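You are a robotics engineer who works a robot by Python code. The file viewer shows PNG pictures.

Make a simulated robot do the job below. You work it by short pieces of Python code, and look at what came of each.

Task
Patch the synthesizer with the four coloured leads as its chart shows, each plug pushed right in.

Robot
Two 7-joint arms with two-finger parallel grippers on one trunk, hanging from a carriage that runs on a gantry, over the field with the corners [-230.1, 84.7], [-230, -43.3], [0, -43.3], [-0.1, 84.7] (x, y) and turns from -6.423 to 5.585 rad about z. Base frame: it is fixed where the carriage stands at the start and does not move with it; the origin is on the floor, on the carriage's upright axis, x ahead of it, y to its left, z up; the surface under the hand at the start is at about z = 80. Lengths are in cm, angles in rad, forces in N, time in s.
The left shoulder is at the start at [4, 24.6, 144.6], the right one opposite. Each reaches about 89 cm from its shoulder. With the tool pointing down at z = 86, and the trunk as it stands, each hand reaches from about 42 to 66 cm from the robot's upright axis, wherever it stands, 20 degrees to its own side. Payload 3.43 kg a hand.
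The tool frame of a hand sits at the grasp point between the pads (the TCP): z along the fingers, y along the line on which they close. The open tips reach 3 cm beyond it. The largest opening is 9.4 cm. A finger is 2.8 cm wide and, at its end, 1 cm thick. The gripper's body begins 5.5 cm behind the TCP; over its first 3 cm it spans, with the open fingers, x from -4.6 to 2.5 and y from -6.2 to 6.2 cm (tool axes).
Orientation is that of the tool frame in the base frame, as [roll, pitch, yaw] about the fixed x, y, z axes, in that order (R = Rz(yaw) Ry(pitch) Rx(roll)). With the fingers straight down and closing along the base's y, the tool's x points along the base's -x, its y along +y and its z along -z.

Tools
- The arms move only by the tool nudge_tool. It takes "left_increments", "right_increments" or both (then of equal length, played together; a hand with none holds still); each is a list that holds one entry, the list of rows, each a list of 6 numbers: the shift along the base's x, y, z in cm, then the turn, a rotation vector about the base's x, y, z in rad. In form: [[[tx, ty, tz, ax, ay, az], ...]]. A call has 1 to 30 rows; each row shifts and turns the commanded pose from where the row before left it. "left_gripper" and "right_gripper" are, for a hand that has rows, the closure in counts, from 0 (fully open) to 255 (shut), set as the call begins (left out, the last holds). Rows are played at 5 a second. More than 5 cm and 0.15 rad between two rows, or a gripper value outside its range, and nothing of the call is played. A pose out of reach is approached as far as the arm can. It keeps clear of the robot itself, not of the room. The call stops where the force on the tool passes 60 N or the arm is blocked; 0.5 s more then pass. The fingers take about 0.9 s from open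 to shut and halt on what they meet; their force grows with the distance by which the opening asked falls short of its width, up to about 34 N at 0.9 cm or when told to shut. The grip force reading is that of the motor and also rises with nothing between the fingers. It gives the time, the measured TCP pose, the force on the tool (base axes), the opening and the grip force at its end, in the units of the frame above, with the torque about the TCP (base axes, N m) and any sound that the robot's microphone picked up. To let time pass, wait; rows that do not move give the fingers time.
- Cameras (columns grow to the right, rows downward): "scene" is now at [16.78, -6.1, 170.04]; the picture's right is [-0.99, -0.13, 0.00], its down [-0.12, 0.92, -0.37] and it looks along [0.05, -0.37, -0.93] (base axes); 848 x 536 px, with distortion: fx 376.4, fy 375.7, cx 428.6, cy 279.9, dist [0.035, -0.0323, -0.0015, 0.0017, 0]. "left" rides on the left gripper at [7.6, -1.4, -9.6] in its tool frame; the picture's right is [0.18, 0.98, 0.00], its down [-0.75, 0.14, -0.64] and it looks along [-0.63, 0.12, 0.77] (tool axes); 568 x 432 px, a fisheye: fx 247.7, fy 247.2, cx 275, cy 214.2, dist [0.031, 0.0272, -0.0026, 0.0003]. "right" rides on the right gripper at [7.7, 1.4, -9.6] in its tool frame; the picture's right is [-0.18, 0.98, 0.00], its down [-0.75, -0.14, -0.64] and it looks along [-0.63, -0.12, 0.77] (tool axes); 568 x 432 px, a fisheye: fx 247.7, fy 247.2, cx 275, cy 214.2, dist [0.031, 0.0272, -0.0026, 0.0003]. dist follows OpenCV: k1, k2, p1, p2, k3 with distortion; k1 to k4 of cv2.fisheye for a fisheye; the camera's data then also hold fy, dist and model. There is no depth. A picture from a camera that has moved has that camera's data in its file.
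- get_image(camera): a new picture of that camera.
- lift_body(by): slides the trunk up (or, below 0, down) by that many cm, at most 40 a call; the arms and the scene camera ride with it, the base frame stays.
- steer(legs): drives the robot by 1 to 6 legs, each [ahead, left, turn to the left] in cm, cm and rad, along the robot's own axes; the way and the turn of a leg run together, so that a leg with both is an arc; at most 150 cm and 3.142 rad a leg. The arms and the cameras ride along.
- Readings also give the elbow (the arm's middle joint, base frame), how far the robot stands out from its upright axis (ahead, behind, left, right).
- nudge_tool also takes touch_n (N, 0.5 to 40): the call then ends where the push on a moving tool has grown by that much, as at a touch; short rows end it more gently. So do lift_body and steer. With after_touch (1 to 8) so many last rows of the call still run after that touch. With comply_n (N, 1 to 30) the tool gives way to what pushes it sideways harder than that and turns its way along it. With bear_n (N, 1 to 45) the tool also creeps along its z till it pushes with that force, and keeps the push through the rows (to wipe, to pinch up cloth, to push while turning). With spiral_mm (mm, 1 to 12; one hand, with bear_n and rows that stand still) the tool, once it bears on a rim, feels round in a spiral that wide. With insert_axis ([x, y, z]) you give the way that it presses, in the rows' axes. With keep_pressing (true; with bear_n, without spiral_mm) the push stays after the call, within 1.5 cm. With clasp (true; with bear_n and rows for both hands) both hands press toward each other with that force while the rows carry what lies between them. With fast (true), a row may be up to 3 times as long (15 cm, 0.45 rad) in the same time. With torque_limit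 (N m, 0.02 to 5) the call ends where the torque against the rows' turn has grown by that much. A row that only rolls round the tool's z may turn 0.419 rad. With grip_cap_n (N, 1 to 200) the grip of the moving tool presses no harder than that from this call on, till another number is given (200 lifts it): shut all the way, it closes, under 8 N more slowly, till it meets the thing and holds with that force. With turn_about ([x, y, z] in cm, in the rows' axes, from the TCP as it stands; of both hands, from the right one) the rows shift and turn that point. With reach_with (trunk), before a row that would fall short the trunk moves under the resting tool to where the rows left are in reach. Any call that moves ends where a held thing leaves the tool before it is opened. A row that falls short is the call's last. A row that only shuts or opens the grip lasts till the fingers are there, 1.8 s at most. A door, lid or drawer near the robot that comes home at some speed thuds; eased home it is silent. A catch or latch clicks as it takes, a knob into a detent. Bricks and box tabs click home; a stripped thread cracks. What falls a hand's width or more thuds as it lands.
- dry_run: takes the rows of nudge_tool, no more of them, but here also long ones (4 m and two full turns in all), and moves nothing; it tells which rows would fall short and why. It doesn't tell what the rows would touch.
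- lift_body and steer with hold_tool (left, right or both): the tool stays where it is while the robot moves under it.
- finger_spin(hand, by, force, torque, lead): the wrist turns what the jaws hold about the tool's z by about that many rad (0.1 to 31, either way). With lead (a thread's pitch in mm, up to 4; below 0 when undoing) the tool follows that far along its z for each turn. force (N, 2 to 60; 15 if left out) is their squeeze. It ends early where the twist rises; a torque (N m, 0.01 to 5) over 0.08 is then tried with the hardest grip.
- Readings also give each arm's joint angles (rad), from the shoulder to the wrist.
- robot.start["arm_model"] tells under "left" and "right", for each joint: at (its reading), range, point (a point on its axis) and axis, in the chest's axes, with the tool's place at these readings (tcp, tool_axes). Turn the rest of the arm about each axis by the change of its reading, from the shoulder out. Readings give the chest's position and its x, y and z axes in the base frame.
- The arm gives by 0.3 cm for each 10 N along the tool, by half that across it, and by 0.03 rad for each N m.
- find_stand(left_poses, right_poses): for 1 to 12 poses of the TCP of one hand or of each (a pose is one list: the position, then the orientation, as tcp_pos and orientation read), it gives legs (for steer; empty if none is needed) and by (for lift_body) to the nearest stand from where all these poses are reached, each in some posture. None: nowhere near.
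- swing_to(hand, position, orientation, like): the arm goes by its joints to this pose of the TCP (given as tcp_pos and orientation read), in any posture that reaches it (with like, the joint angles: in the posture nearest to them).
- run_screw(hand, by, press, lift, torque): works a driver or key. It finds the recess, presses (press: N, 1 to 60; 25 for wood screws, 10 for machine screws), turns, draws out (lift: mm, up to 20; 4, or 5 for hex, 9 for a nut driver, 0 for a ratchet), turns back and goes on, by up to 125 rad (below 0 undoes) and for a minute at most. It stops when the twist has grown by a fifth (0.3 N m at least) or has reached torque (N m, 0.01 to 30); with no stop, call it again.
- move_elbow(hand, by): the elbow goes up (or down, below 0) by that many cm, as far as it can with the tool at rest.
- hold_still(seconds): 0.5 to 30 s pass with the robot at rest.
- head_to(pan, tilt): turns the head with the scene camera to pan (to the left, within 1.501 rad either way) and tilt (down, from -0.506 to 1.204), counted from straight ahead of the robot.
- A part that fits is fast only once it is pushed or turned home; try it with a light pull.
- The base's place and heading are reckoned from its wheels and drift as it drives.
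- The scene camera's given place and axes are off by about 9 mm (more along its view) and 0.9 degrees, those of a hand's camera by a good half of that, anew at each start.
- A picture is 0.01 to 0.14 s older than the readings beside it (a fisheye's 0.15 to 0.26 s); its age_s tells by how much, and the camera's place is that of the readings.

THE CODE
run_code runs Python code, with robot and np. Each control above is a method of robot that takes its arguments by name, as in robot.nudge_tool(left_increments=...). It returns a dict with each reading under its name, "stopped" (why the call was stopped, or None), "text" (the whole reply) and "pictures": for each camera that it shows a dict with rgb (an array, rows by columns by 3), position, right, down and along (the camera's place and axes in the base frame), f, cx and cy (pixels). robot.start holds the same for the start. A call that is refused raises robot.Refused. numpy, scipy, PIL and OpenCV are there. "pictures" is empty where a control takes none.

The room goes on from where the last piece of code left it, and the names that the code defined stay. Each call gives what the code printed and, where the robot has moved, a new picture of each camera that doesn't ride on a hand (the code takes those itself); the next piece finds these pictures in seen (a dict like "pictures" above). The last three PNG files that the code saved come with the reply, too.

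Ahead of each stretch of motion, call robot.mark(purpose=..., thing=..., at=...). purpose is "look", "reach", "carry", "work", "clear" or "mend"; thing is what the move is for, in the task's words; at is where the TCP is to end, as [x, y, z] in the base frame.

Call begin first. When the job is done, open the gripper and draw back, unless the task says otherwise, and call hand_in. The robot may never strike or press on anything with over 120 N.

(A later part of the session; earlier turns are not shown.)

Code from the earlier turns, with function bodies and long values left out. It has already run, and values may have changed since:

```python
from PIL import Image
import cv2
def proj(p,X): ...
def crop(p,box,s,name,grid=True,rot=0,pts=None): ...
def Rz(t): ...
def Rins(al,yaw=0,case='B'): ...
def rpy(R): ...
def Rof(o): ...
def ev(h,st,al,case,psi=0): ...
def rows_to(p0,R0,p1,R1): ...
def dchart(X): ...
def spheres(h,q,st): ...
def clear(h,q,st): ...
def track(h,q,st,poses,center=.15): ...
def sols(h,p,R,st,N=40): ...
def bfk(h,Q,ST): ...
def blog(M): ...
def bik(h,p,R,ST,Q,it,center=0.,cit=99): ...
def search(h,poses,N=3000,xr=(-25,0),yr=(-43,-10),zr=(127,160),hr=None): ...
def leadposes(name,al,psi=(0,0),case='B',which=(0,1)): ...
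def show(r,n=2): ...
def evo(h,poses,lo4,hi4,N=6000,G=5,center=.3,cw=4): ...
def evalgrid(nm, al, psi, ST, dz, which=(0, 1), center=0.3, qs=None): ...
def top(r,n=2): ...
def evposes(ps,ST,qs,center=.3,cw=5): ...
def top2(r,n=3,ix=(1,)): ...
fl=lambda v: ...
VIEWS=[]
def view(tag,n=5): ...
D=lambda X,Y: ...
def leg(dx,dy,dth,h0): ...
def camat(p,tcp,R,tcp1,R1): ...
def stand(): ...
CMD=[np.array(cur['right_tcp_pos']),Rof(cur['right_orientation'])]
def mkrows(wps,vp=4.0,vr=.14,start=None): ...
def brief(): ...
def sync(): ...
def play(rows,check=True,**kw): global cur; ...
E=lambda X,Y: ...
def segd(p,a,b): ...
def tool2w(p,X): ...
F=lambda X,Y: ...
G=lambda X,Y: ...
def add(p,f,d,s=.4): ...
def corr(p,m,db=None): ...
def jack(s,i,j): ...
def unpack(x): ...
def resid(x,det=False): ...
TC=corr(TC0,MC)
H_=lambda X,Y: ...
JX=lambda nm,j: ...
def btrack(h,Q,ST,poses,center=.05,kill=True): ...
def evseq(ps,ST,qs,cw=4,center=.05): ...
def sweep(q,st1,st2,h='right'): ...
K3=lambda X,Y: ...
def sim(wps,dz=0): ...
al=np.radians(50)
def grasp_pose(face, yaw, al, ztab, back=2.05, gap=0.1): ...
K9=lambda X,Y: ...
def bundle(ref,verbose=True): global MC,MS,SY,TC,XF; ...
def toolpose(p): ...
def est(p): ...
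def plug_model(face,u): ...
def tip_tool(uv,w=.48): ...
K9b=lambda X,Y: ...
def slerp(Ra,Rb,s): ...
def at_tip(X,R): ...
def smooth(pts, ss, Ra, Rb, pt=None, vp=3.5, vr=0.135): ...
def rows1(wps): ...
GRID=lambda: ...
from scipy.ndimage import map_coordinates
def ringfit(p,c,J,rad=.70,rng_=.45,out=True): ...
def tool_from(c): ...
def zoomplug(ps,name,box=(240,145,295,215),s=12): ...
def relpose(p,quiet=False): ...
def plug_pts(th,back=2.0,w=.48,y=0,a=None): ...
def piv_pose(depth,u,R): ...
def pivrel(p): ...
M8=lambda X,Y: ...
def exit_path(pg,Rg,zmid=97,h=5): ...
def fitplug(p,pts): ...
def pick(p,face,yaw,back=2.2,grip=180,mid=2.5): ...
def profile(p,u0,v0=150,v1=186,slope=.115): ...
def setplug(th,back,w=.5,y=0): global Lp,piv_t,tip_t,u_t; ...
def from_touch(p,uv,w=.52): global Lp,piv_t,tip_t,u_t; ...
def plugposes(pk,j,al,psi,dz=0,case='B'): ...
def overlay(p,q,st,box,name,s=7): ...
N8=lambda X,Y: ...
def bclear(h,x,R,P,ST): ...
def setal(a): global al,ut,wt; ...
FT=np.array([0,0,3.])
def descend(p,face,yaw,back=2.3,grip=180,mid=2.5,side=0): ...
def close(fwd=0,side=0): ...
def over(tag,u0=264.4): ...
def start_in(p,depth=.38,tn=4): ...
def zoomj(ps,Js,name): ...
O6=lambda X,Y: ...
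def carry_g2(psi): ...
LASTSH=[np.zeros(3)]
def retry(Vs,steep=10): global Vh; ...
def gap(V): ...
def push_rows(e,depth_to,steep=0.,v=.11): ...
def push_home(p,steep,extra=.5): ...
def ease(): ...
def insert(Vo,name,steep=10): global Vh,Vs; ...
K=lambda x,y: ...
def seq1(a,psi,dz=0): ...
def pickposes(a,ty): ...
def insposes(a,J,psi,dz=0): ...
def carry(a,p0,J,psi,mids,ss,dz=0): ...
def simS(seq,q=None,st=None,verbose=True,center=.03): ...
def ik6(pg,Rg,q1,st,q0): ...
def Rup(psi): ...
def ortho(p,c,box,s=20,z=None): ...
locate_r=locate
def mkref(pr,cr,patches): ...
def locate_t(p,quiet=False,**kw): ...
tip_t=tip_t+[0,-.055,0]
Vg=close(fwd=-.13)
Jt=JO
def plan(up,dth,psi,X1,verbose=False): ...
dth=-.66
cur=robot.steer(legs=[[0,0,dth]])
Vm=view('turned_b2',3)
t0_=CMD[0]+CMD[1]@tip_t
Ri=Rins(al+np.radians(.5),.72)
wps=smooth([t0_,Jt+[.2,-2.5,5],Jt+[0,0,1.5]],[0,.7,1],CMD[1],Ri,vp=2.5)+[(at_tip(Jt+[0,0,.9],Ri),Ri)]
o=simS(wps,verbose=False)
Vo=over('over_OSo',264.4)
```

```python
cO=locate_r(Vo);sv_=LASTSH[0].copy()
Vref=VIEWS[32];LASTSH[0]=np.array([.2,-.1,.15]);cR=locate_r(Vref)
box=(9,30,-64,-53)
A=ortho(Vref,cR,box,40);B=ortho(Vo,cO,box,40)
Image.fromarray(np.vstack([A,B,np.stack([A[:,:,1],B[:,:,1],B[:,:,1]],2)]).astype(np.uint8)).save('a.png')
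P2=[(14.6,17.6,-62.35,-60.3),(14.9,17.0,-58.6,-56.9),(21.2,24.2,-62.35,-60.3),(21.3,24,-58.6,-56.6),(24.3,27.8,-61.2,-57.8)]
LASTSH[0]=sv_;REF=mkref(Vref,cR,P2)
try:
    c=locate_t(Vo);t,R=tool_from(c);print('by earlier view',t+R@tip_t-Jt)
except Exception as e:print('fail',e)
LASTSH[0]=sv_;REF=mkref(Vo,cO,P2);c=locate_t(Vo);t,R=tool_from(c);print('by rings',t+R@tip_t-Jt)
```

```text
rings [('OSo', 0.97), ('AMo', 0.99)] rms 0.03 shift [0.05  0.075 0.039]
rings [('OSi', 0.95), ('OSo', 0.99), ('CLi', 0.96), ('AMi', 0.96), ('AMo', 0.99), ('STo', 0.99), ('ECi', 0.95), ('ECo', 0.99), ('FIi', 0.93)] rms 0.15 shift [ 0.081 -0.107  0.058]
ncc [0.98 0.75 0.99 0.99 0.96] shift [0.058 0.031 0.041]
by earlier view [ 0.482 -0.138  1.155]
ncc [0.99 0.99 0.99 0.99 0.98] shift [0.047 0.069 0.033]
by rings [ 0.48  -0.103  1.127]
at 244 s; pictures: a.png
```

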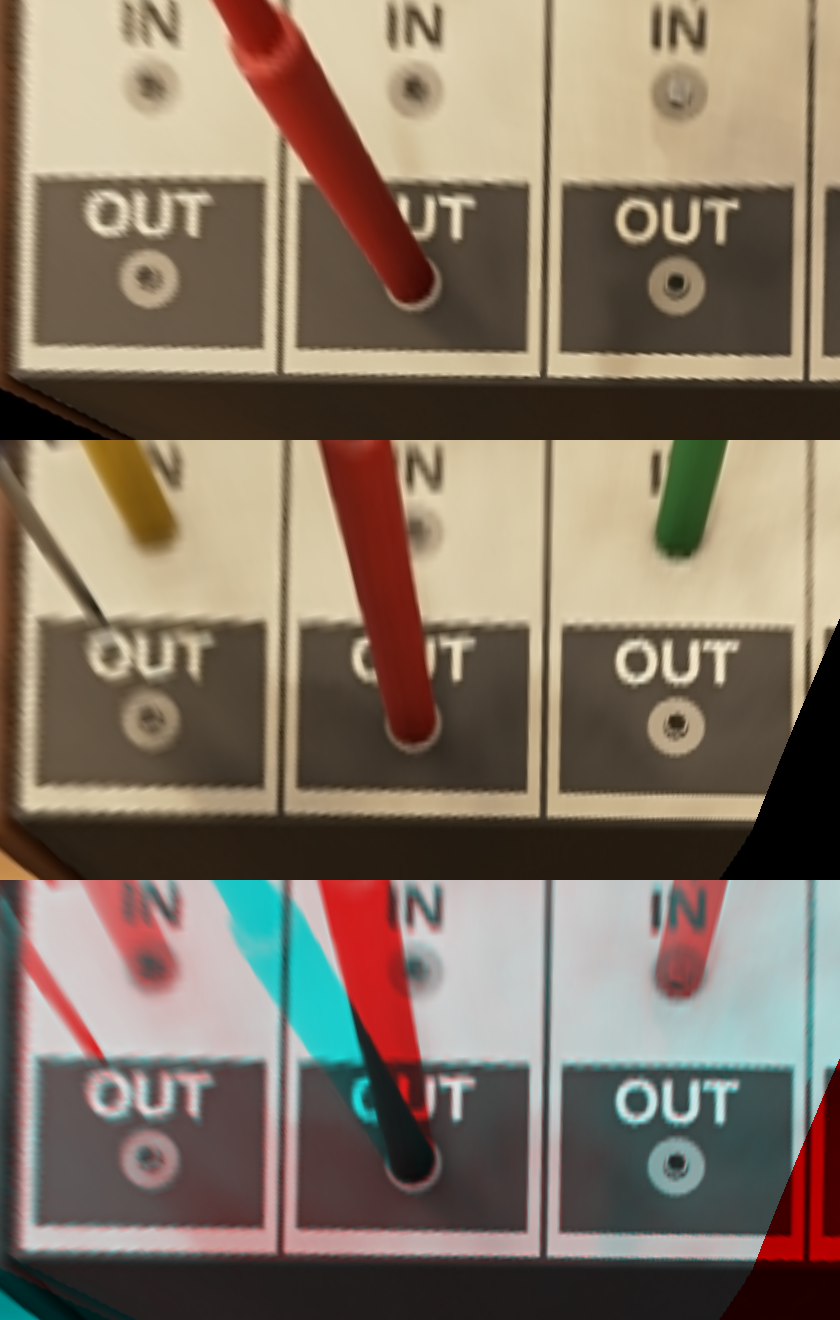

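```python
locate=locate_t;setplug(.2,2.025,.54,.025)
def ease():
    fz=cur.get('right_mean force',cur['right_wrist_force'])[2];up=(max(fz,0)+4)/28
    play([[0,0,up/3,0,0,0]]*3+[[0]*6]*2,check=False);print('mean',cur.get('right_mean force'))
    V=view('pull');gap(V);profile(V,264.4,168,182);return V
insert(Vo,'second blue plug into OSC OUT',steep=9.5)
```

```text
model tip px [264.41 156.13] edge [265.388 173.827]
tip-jack [ 0.471 -0.101  1.102] axis [ 0.01  -0.011 -1.   ]
t 244.8 tcp [14.25, -61.84, 90.38] rpy [3.14, 0.765, -0.845] F [0.5, -0.2, -0.3] T [0.02, -0.01, -0.01] open 1.05 grip 34.1 
 q [-0.801, 1.651, -1.122, 1.421, 0.143, 0.939, -0.312] elb [27.93, -57.31, 136.95] chest [-0.92, -6.06, 137.99] base [-0.67, -6.15, 0.422] stop None
  >> right joints allow a turn about the tool's z of: [3.316, -2.793]
tip-jack [0.02  0.069 0.463]
t 247.0 tcp [14.33, -61.66, 89.92] rpy [-3.136, 0.768, -0.844] F [0.8, 2.1, 1.2] T [0.12, -0.06, -0.03] open 1.05 grip 34.0 
 q [-0.799, 1.634, -1.112, 1.405, 0.124, 0.946, -0.323] elb [27.54, -57.31, 136.35] chest [-0.89, -6.05, 137.99] base [-0.67, -6.15, 0.422] stop stopped in row 8 (right hand): the force on the tool changed by as much as was asked; the commanded pose now lies on the row's line, as far along as the tool got
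  >> right joints allow a turn about the tool's z of: [3.316, -2.618]
  >> stopped in row 8 (right hand): the force on the tool changed by as much as was asked; the commanded pose now lies on the row's line, as far along as the tool got
tip-jack now [-0.12   0.06  -0.177]
at 247 s; pictures: scene, a.png
```

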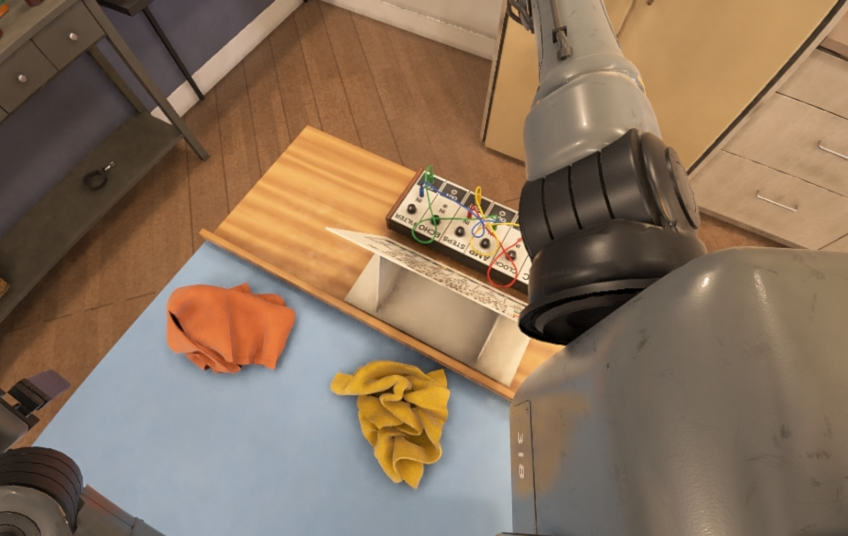

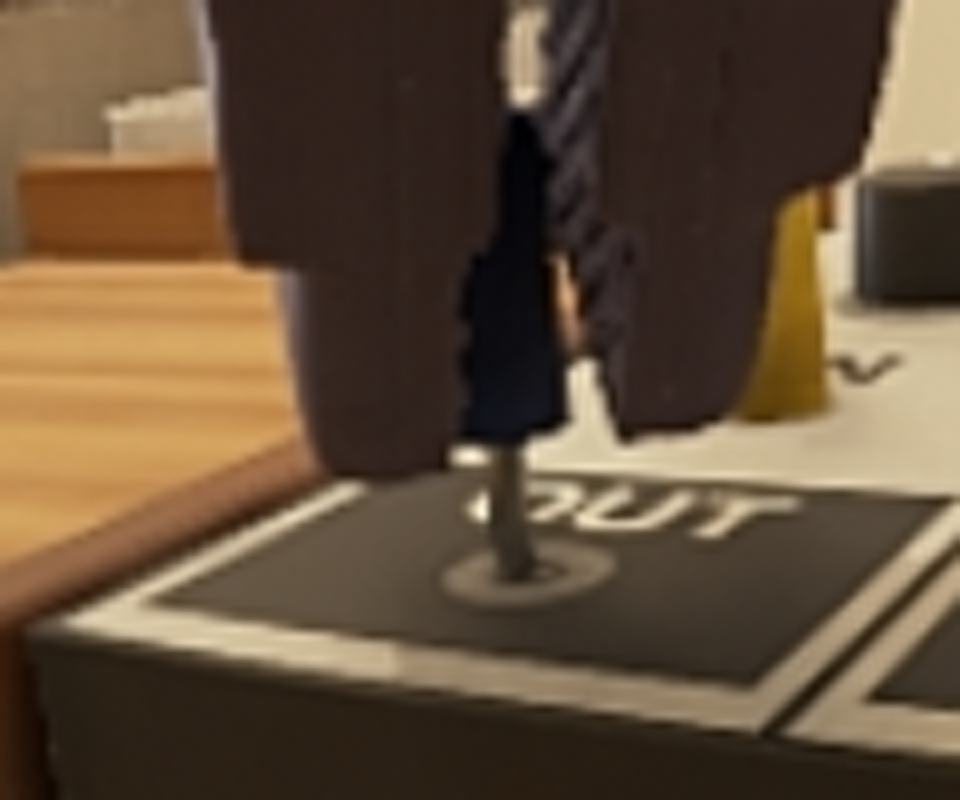

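```python
cur=robot.hold_still(seconds=1.0);print(cur['right_wrist_force'],cur.get('right_mean force'),cur['right_wrist_torque'])
Vs=view('lip');c=locate(Vs);t,R=tool_from(c);print('tip-jack',t+R@tip_t-Jt,'jack px',proj(c,Jt),'tip px',proj(TC,tip_t))
h=R[:,2]*[1,1,0];h/=np.linalg.norm(h);print('away',h,'tool y',R[:,1])
F=np.array(cur.get('right_mean force',cur['right_wrist_force']));print('F away',F@h,'F side',F@R[:,1])
r=(R@tip_t)/100;print('torque expected',np.cross(r,F))
zoomplug([Vo,VIEWS[-3],Vs],'c.png',box=(248,138,282,182),s=13)
```

```text
[1.2, 1.0, 0.6] [1.15, 1.37, 0.88] [0.07, -0.03, -0.08]
ncc [0.97 0.98 0.99 0.99 0.94] shift [0.021 0.027 0.021]
tip-jack [-0.126  0.062 -0.174] jack px [263.567 158.062] tip px [264.41 156.13]
away [-0.658  0.753 -0.   ] tool y [-0.75  -0.661 -0.004]
F away 0.27454431188403483 F side -1.7721740681826033
torque expected [ 0.08  -0.038 -0.044]
at 248 s; pictures: scene, c.png
```

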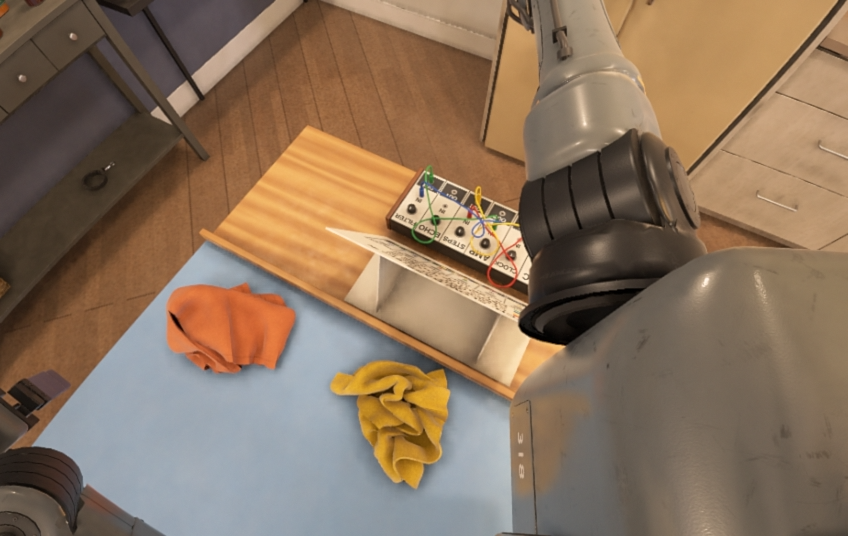

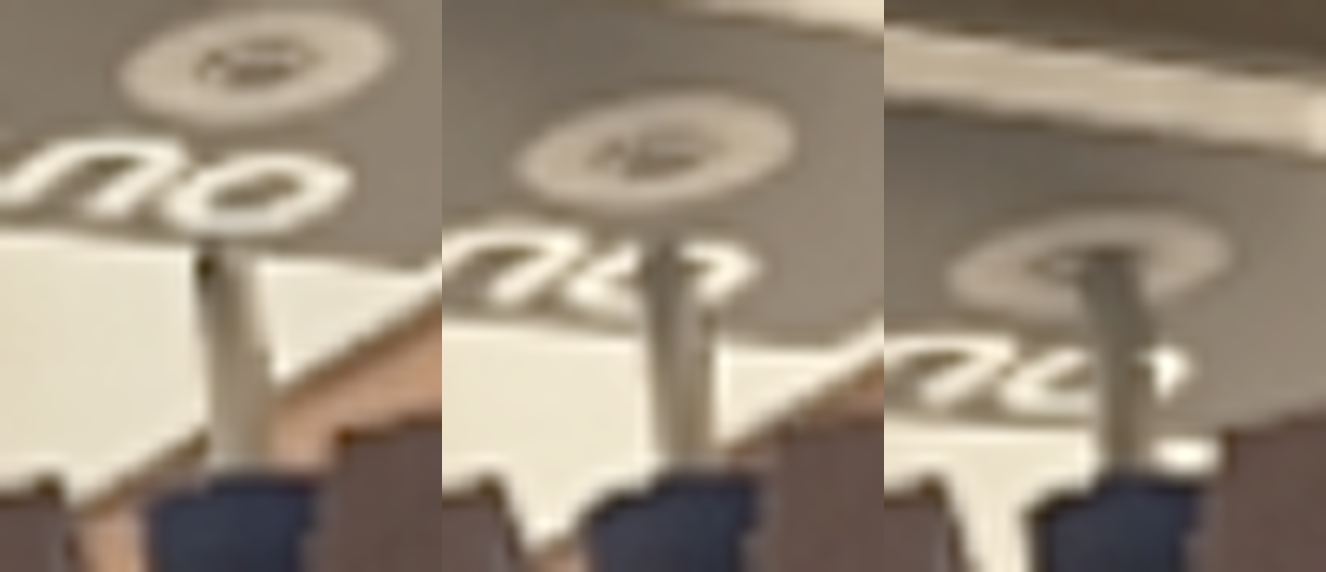

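```python
setplug(.2,2.01,.63,.045)
P0=CMD[0]-.2*R[:,1]-.02*h
play(mkrows([(P0+[0,0,.03],CMD[1],.11),(P0+[0,0,-.5],CMD[1],.11)])+[[0]*6],touch_n=9)
Vs=view('start');d=relpose(Vs);crop(Vs,(210,130,330,230),7,'a.png',rot=2,grid=False)
if d[2]<-.33:
    Vh,heard=push_home(Vs,9.5,.5)
    if heard: Vh=ease()
    crop(Vh,(210,130,330,230),7,'b.png',rot=2,grid=False)
```

```text
model tip px [264.494 155.868] edge [265.483 173.653]
t 249.8 tcp [14.26, -61.74, 89.53] rpy [-3.139, 0.769, -0.846] F [0.6, 1.1, 3.0] T [0.07, 0.03, -0.02] open 1.05 grip 33.0 
 q [-0.792, 1.62, -1.093, 1.393, 0.08, 0.949, -0.344] elb [27.44, -57.57, 136.2] chest [-0.91, -6.07, 137.99] base [-0.67, -6.16, 0.422] stop None
  >> right joints allow a turn about the tool's z of: [3.316, -2.618]
ncc [0.95 0.98 0.99 0.98 0.92] shift [0.034 0.036 0.365]
tip-jack [-0.036  0.072 -0.516] axis [ 0.004 -0.001 -1.   ]
pivot-jack [-0.056  0.084  2.894]
finger corner over the face 0.32
t 253.0 tcp [14.08, -61.65, 89.05] rpy [3.138, 0.619, -0.849] F [0.3, 3.6, 21.5] T [0.55, 0.33, -0.07] open 1.05 grip 33.9 
 q [-0.801, 1.67, -1.168, 1.506, 0.25, 0.733, -0.262] elb [28.47, -57.41, 137.51] chest [-0.89, -6.09, 138.13] base [-0.67, -6.15, 0.422] stop None
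  >> right joints allow a turn about the tool's z of: [3.316, -2.793]
  >> heard: snap
pivot-jack [-0.028  0.019  1.948]
pitch 35.3 rear 0.65 -0.03 1.85 front -1.63 0.23 edge v if flush [266.  174.6]
t 254.1 tcp [14.13, -61.47, 89.05] rpy [-3.141, 0.588, -0.846] F [1.7, -1.4, -7.7] T [-0.16, -0.17, -0.06] open 1.05 grip 34.0 
 q [-0.805, 1.686, -1.189, 1.531, 0.288, 0.691, -0.251] elb [28.83, -56.9, 137.72] chest [-0.93, -6.07, 138.04] base [-0.67, -6.16, 0.422] stop None
  >> right joints allow a turn about the tool's z of: [3.316, -2.793]
mean [1.69, -0.98, -6.91]
pitch 33.6 rear 0.71 -0.05 1.83 front -1.62 0.28 edge v if flush [266.2 174.2]
v [168, 169, 170, 171, 172, 173, 174, 175, 176, 177, 178, 179, 180, 181]
   [34, 33, 30, 27, 26, 36, 45, 26, 4, 5, 6, 6, 7, 7]
   [27, 26, 24, 22, 20, 30, 40, 22, 2, 4, 6, 6, 7, 8]
   [21, 20, 18, 16, 14, 23, 34, 20, 3, 7, 10, 10, 11, 11]
at 254 s; pictures: scene, a.png, b.png
```

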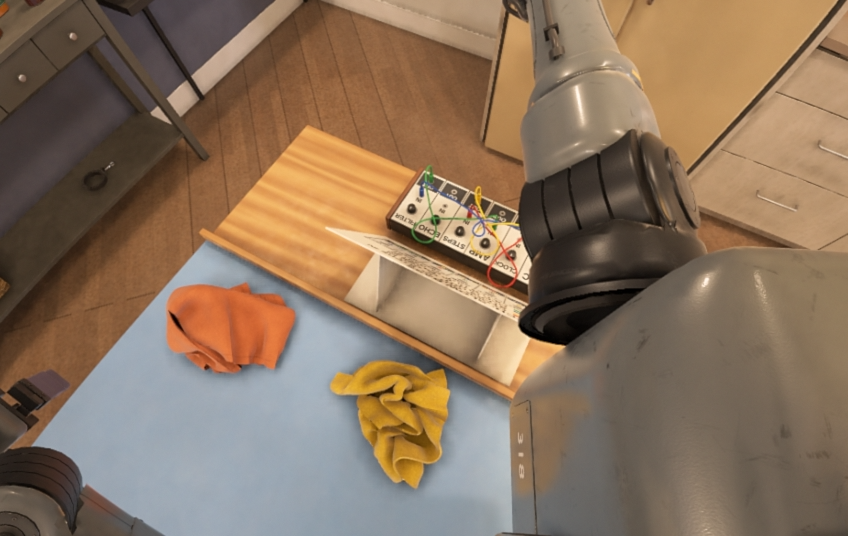

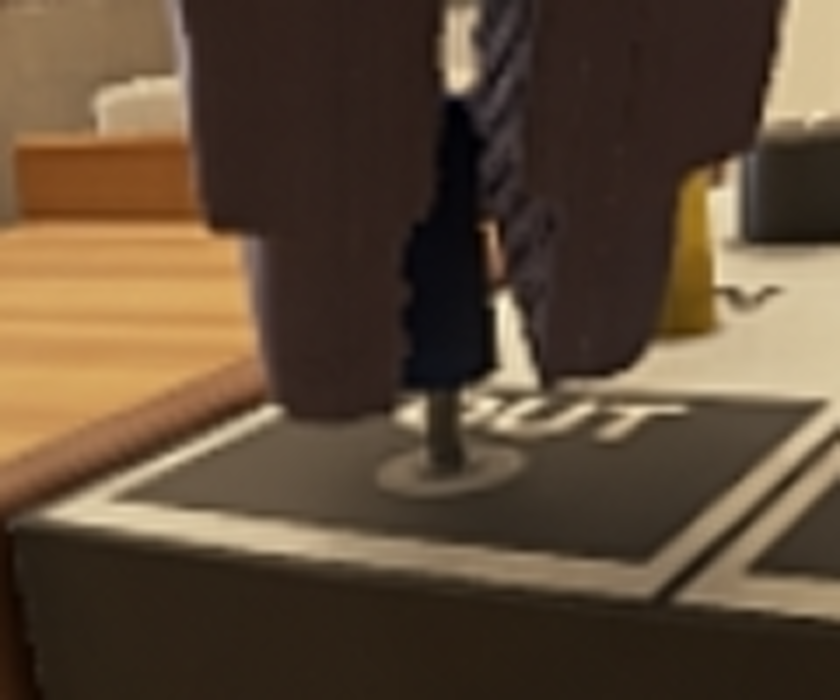

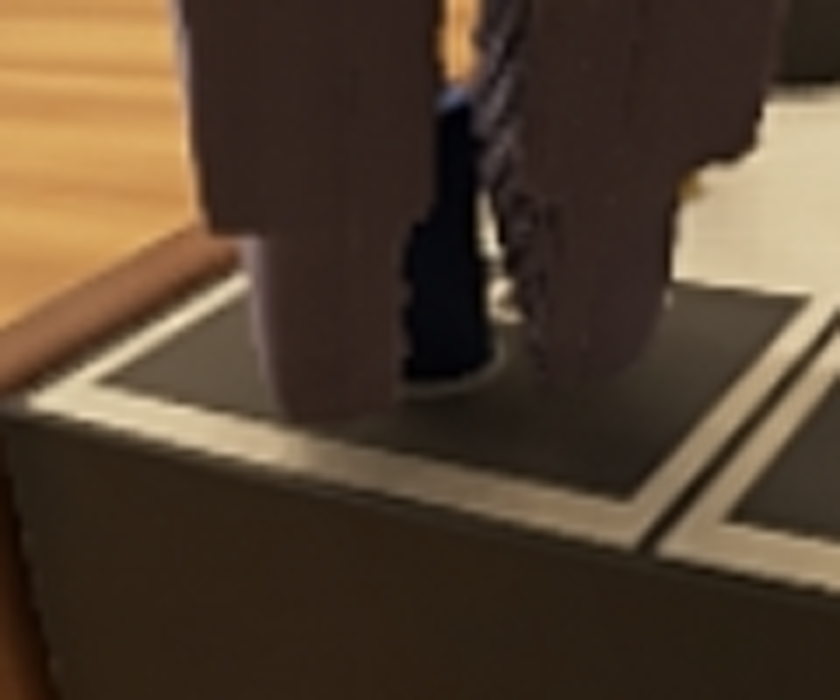

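```python
PLUGS={'yellow OSC IN':JX('OSC',0),'blue OSC OUT':JX('OSC',1),'red CLOCK OUT':JX('CLOCK',1),'green AMP IN':JX('AMP',0),'red STEPS IN':JX('STEPS',0),'yellow STEPS OUT':JX('STEPS',1),'blue FILTER IN':JX('FILTER',0),'green FILTER OUT':JX('FILTER',1)}
c0,out,_=exit_path(CMD[0],CMD[1])
for end,ps,a in(([22,-72,101],.35,54),([24,-72,102],.3,54),([21,-71,101],.45,56)):
    Re=Rins(np.radians(a),ps);w_=smooth([c0,out,end],[0,0,1],CMD[1],Re,FT,vp=2.8)
    o=simS(w_,verbose=False);pe=w_[-1][0]
    print(end,ps,len(w_),'err',max(v[0] for v in o).round(3),'margin',min(v[1] for v in o).round(2),np.min([v[2] for v in o],0).round(1),'sv',min(v[3] for v in o).round(2),robot.dry_run(right_increments=[rows1(w_)])['text'][:60])
    print(proj(TC,(np.array(list(PLUGS.values()))-pe)@Re).round(0).tolist())
```

```text
[22, -72, 101] 0.35 8 err 0.009 margin 0.05 [15.4 11.5 23. ] sv 0.05 every row is in reach
[[298.0, 135.0], [308.0, 117.0], [261.0, 114.0], [211.0, 134.0], [167.0, 136.0], [160.0, 116.0], [85.0, 143.0], [69.0, 125.0]]
[24, -72, 102] 0.3 8 err 0.0 margin 0.08 [15.4 11.7 22.2] sv 0.07 every row is in reach
[[315.0, 129.0], [325.0, 110.0], [280.0, 108.0], [231.0, 129.0], [187.0, 131.0], [181.0, 111.0], [105.0, 139.0], [91.0, 121.0]]
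[21, -71, 101] 0.45 8 err 0.0 margin 0.22 [15.4 11.5 23.5] sv 0.05 every row is in reach
[[283.0, 139.0], [294.0, 120.0], [247.0, 115.0], [195.0, 133.0], [148.0, 132.0], [143.0, 110.0], [62.0, 135.0], [47.0, 113.0]]
at 254 s; pictures: scene
```

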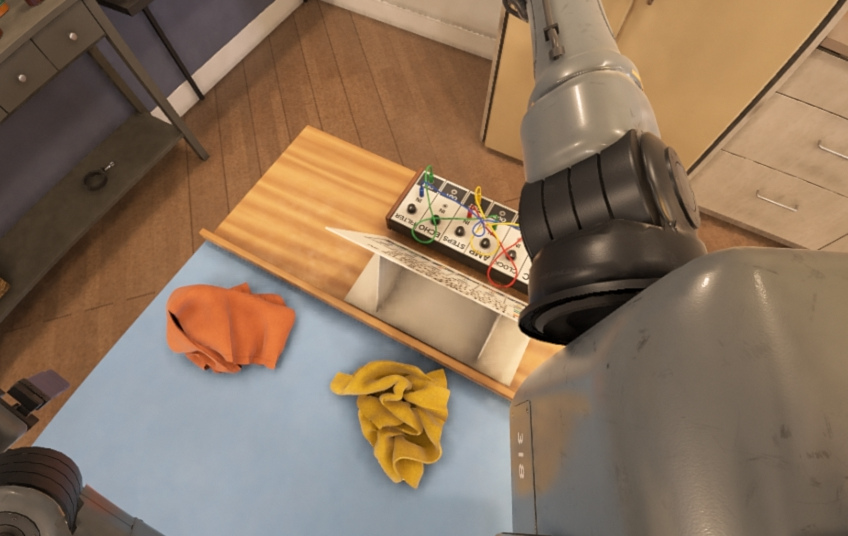

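```python
Re=Rins(np.radians(58),.48);w_=smooth([c0,out,[24,-73,100]],[0,0,1],CMD[1],Re,FT,vp=2.8)
o=simS(w_,verbose=False);print(max(v[0] for v in o),min(v[1] for v in o),min(v[3] for v in o));assert np.min([v[2] for v in o])>6
rr=rows1(w_);assert 'every row' in robot.dry_run(right_increments=[rr])['text']
robot.mark(purpose='clear',thing='blue plug in OSC OUT',at=fl(w_[-1][0]))
play([[0]*6],right_gripper=175,check=False)
Vr=view('rel_OSo');crop(Vr,(0,60,400,300),3.6,'b.png',rot=2,grid=False)
play(rr[:4],check=False);assert not cur['stopped']
play(rr[4:]+[[0]*6],check=False,right_gripper=0)
Vf=view('final',6);crop(Vf,(20,50,420,270),3.8,'a.png',rot=2,grid=False)
```

```text
3.710160139986297e-07 0.2897871457402972 0.06491357604112864
t 255.3 tcp [14.1, -61.47, 89.08] rpy [-3.141, 0.588, -0.848] F [0.4, 0.0, 0.3] T [-0.02, -0.03, 0.02] open 2.98 grip 0.0 
 q [-0.803, 1.686, -1.189, 1.532, 0.288, 0.688, -0.25] elb [28.83, -56.9, 137.72] chest [-0.94, -6.09, 138.06] base [-0.67, -6.15, 0.422] stop None
  >> right joints allow a turn about the tool's z of: [3.316, -2.793]
t 256.6 tcp [19.82, -68.12, 95.48] rpy [-3.14, 0.595, -0.888] F [1.7, -0.5, 0.3] T [0.02, 0.01, 0.01] open 2.98 grip 0.0 
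 q [-0.723, 1.754, -1.363, 1.326, 0.552, 0.941, -0.003] elb [29.49, -56.55, 140.19] chest [-0.94, -6.09, 138.06] base [-0.67, -6.16, 0.422] stop None
  >> right joints allow a turn about the tool's z of: [4.189, -3.142]
t 258.3 tcp [24.62, -74.65, 102.54] rpy [3.13, 0.558, -1.098] F [-0.1, -0.6, -0.4] T [-0.01, 0.01, 0.01] open 9.4 grip 0.0 
 q [0.211, 1.705, -2.292, 0.93, 1.07, 1.183, 0.641] elb [24.83, -58.4, 139.91] chest [-0.94, -6.09, 138.07] base [-0.67, -6.15, 0.422] stop None
  >> right joints allow a turn about the tool's z of: [4.363, -3.84]
at 258 s; pictures: scene, b.png, a.png
```

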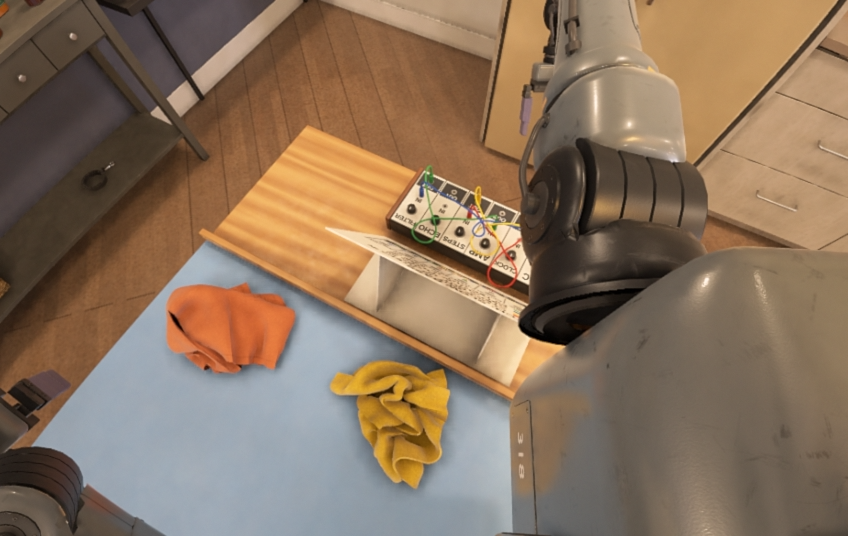

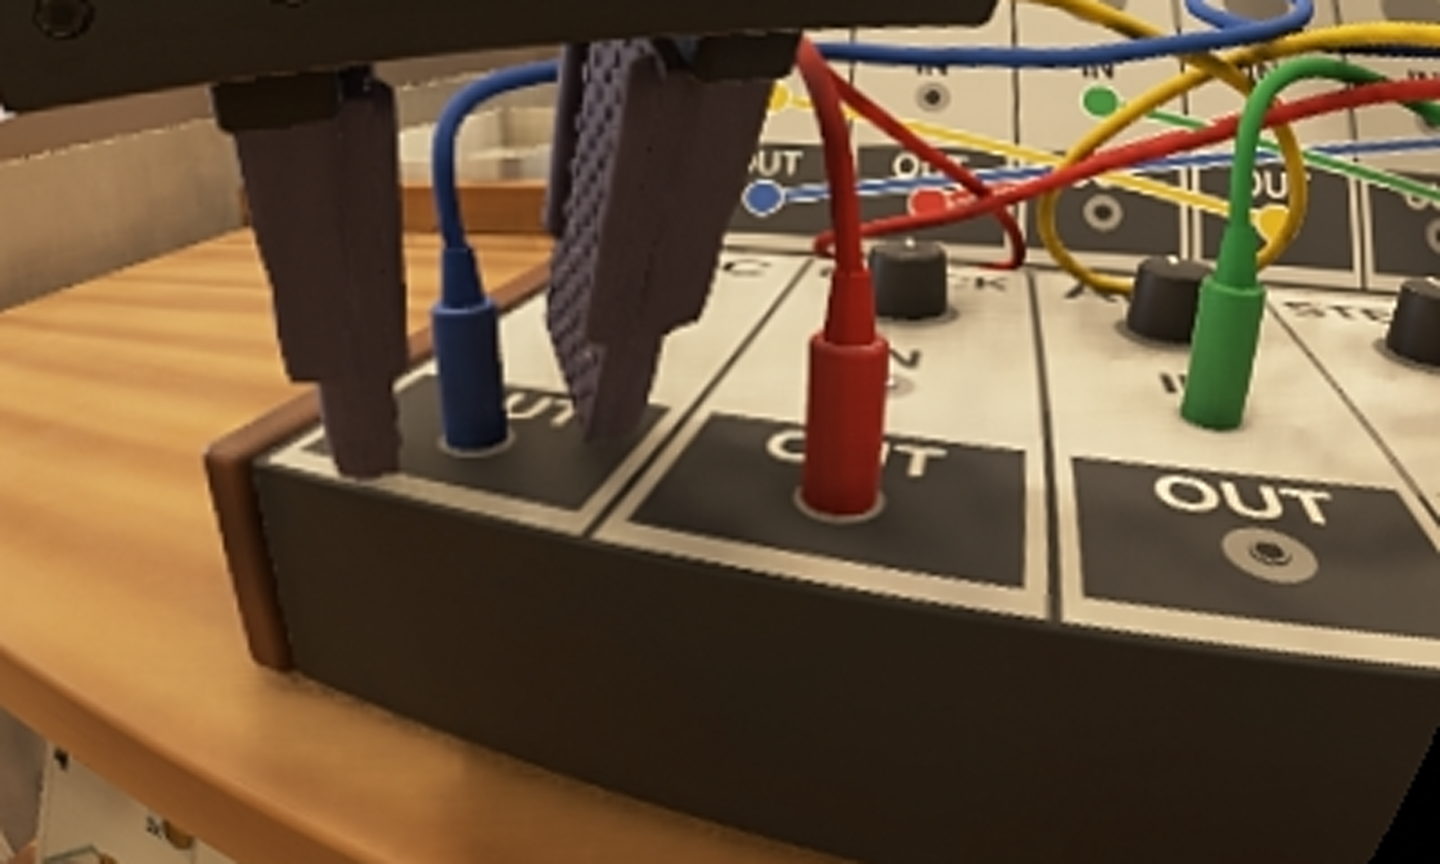

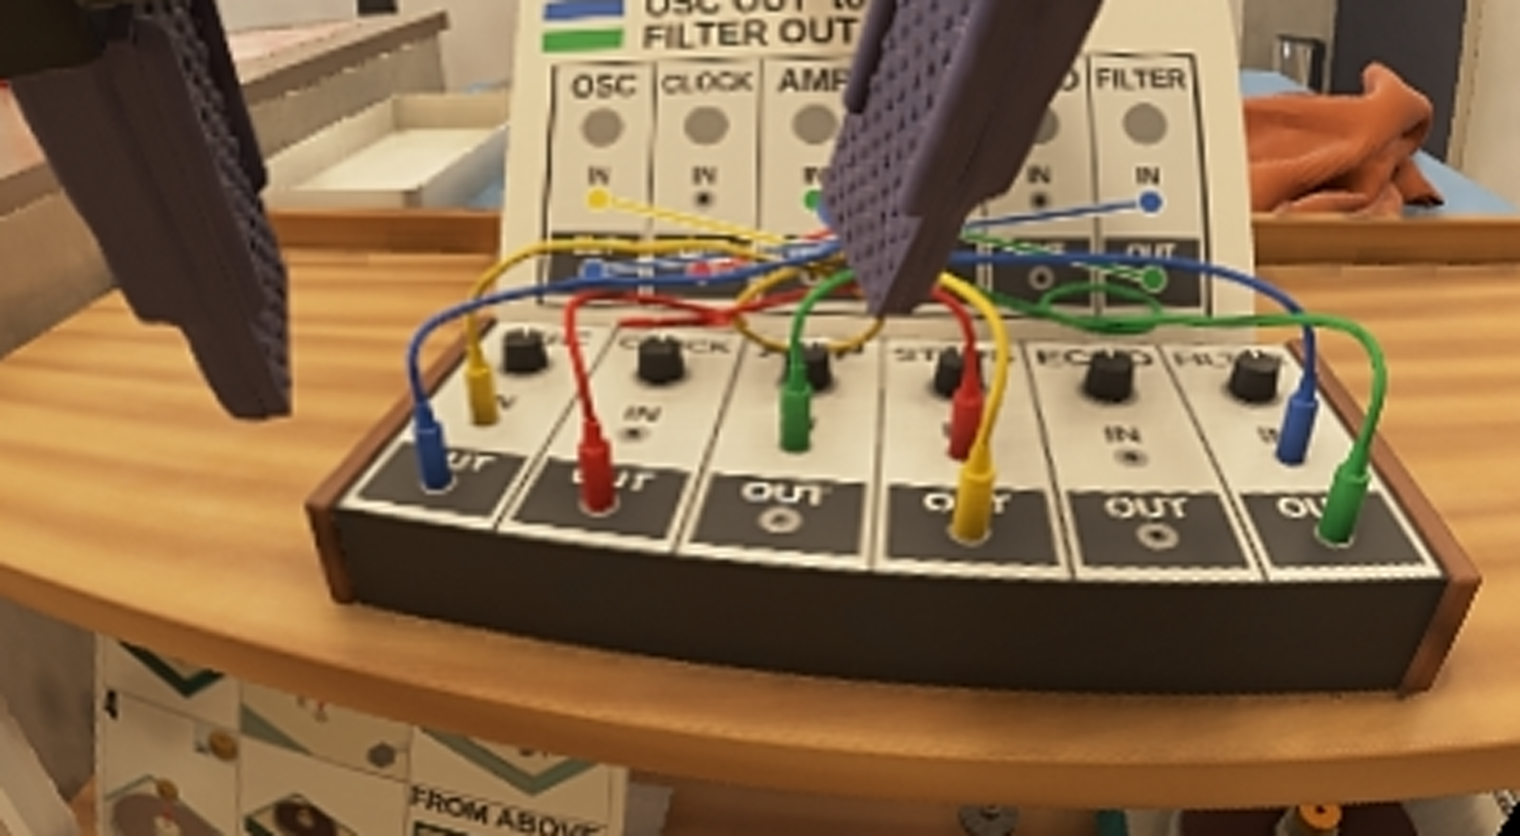

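```python
Vf=view('final',8);LASTSH[0]=np.zeros(3);c=locate_r(Vf);ims=[]
for k,J in PLUGS.items():
    d=c['position']-J;d[2]=0;d/=np.linalg.norm(d);g=np.arange(-.6,.9,.02)
    U=proj(c,J+.6*d+g[:,None]*[0,0,1]);col=np.stack([map_coordinates(Vf['rgb'][:,:,i].astype(float),[U[:,1],U[:,0]],order=1) for i in range(3)],1)
    bg=col[:8].mean(0);bg/=np.linalg.norm(bg);fg=col[-12:].mean(0);v=fg-(fg@bg)*bg;s=col@v/(fg@v)
    print(k,'gap cm',round(g[np.argmax(s>.5)],2))
    u=np.ravel(proj(c,J)).round().astype(int);ims.append(cv2.resize(np.rot90(Vf['rgb'][u[1]-10:u[1]+30,u[0]-12:u[0]+12],2).copy(),None,fx=8,fy=8,interpolation=cv2.INTER_CUBIC))
Image.fromarray(np.hstack(ims)).save('a.png')
```

```text
rings [('CLi', 0.91), ('AMo', 0.97), ('ECi', 0.94), ('ECo', 0.98)] rms 0.08 shift [-0.028  0.076  0.025]
yellow OSC IN gap cm 0.1
blue OSC OUT gap cm -0.04
red CLOCK OUT gap cm 0.1
green AMP IN gap cm 0.12
red STEPS IN gap cm 0.06
yellow STEPS OUT gap cm 0.12
blue FILTER IN gap cm 0.16
green FILTER OUT gap cm 0.1
at 258 s; pictures: a.png
```

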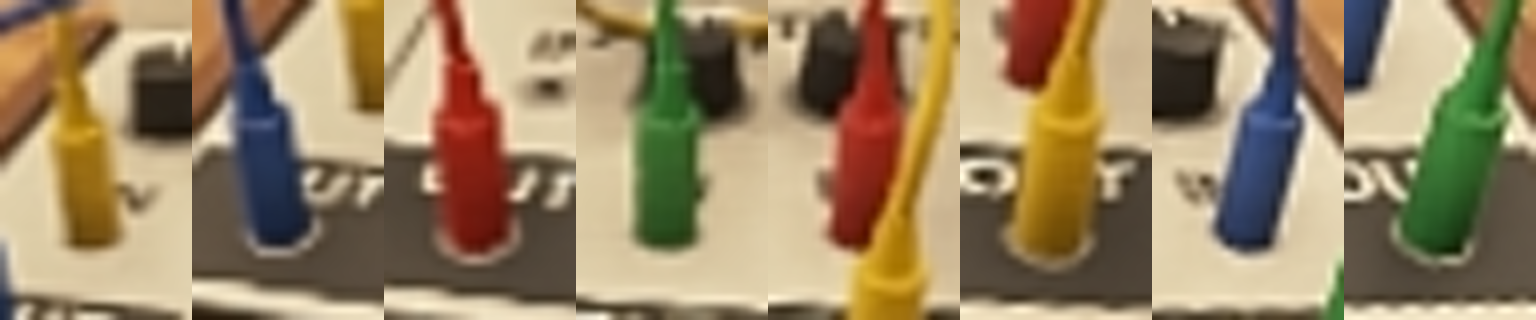

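```python
def lumgap(V,c,J):
    d=c['position']-J;d[2]=0;d/=np.linalg.norm(d);g=np.arange(-.6,.7,.01);out=[]
    for a in(-.4,0,.4):
        U=proj(c,J+.6*(Rz(a)@d)+g[:,None]*[0,0,1]);Y=(V['rgb'].astype(float)@[.3,.59,.11]);s=map_coordinates(Y,[U[:,1],U[:,0]],order=1)
        out.append(g[np.argmax(s<(s[:15].mean()+s[-25:].mean())/2)])
    return np.round(np.mean(out),2)
for k,J in PLUGS.items():
    if k.endswith(' IN'):print(k,lumgap(Vf,c,J))
```

```text
yellow OSC IN 0.04
green AMP IN 0.01
red STEPS IN 0.03
blue FILTER IN -0.02
at 258 s; pictures: none, as the robot has not moved
```

Request:
hand_in()

```text
Handed in.
```

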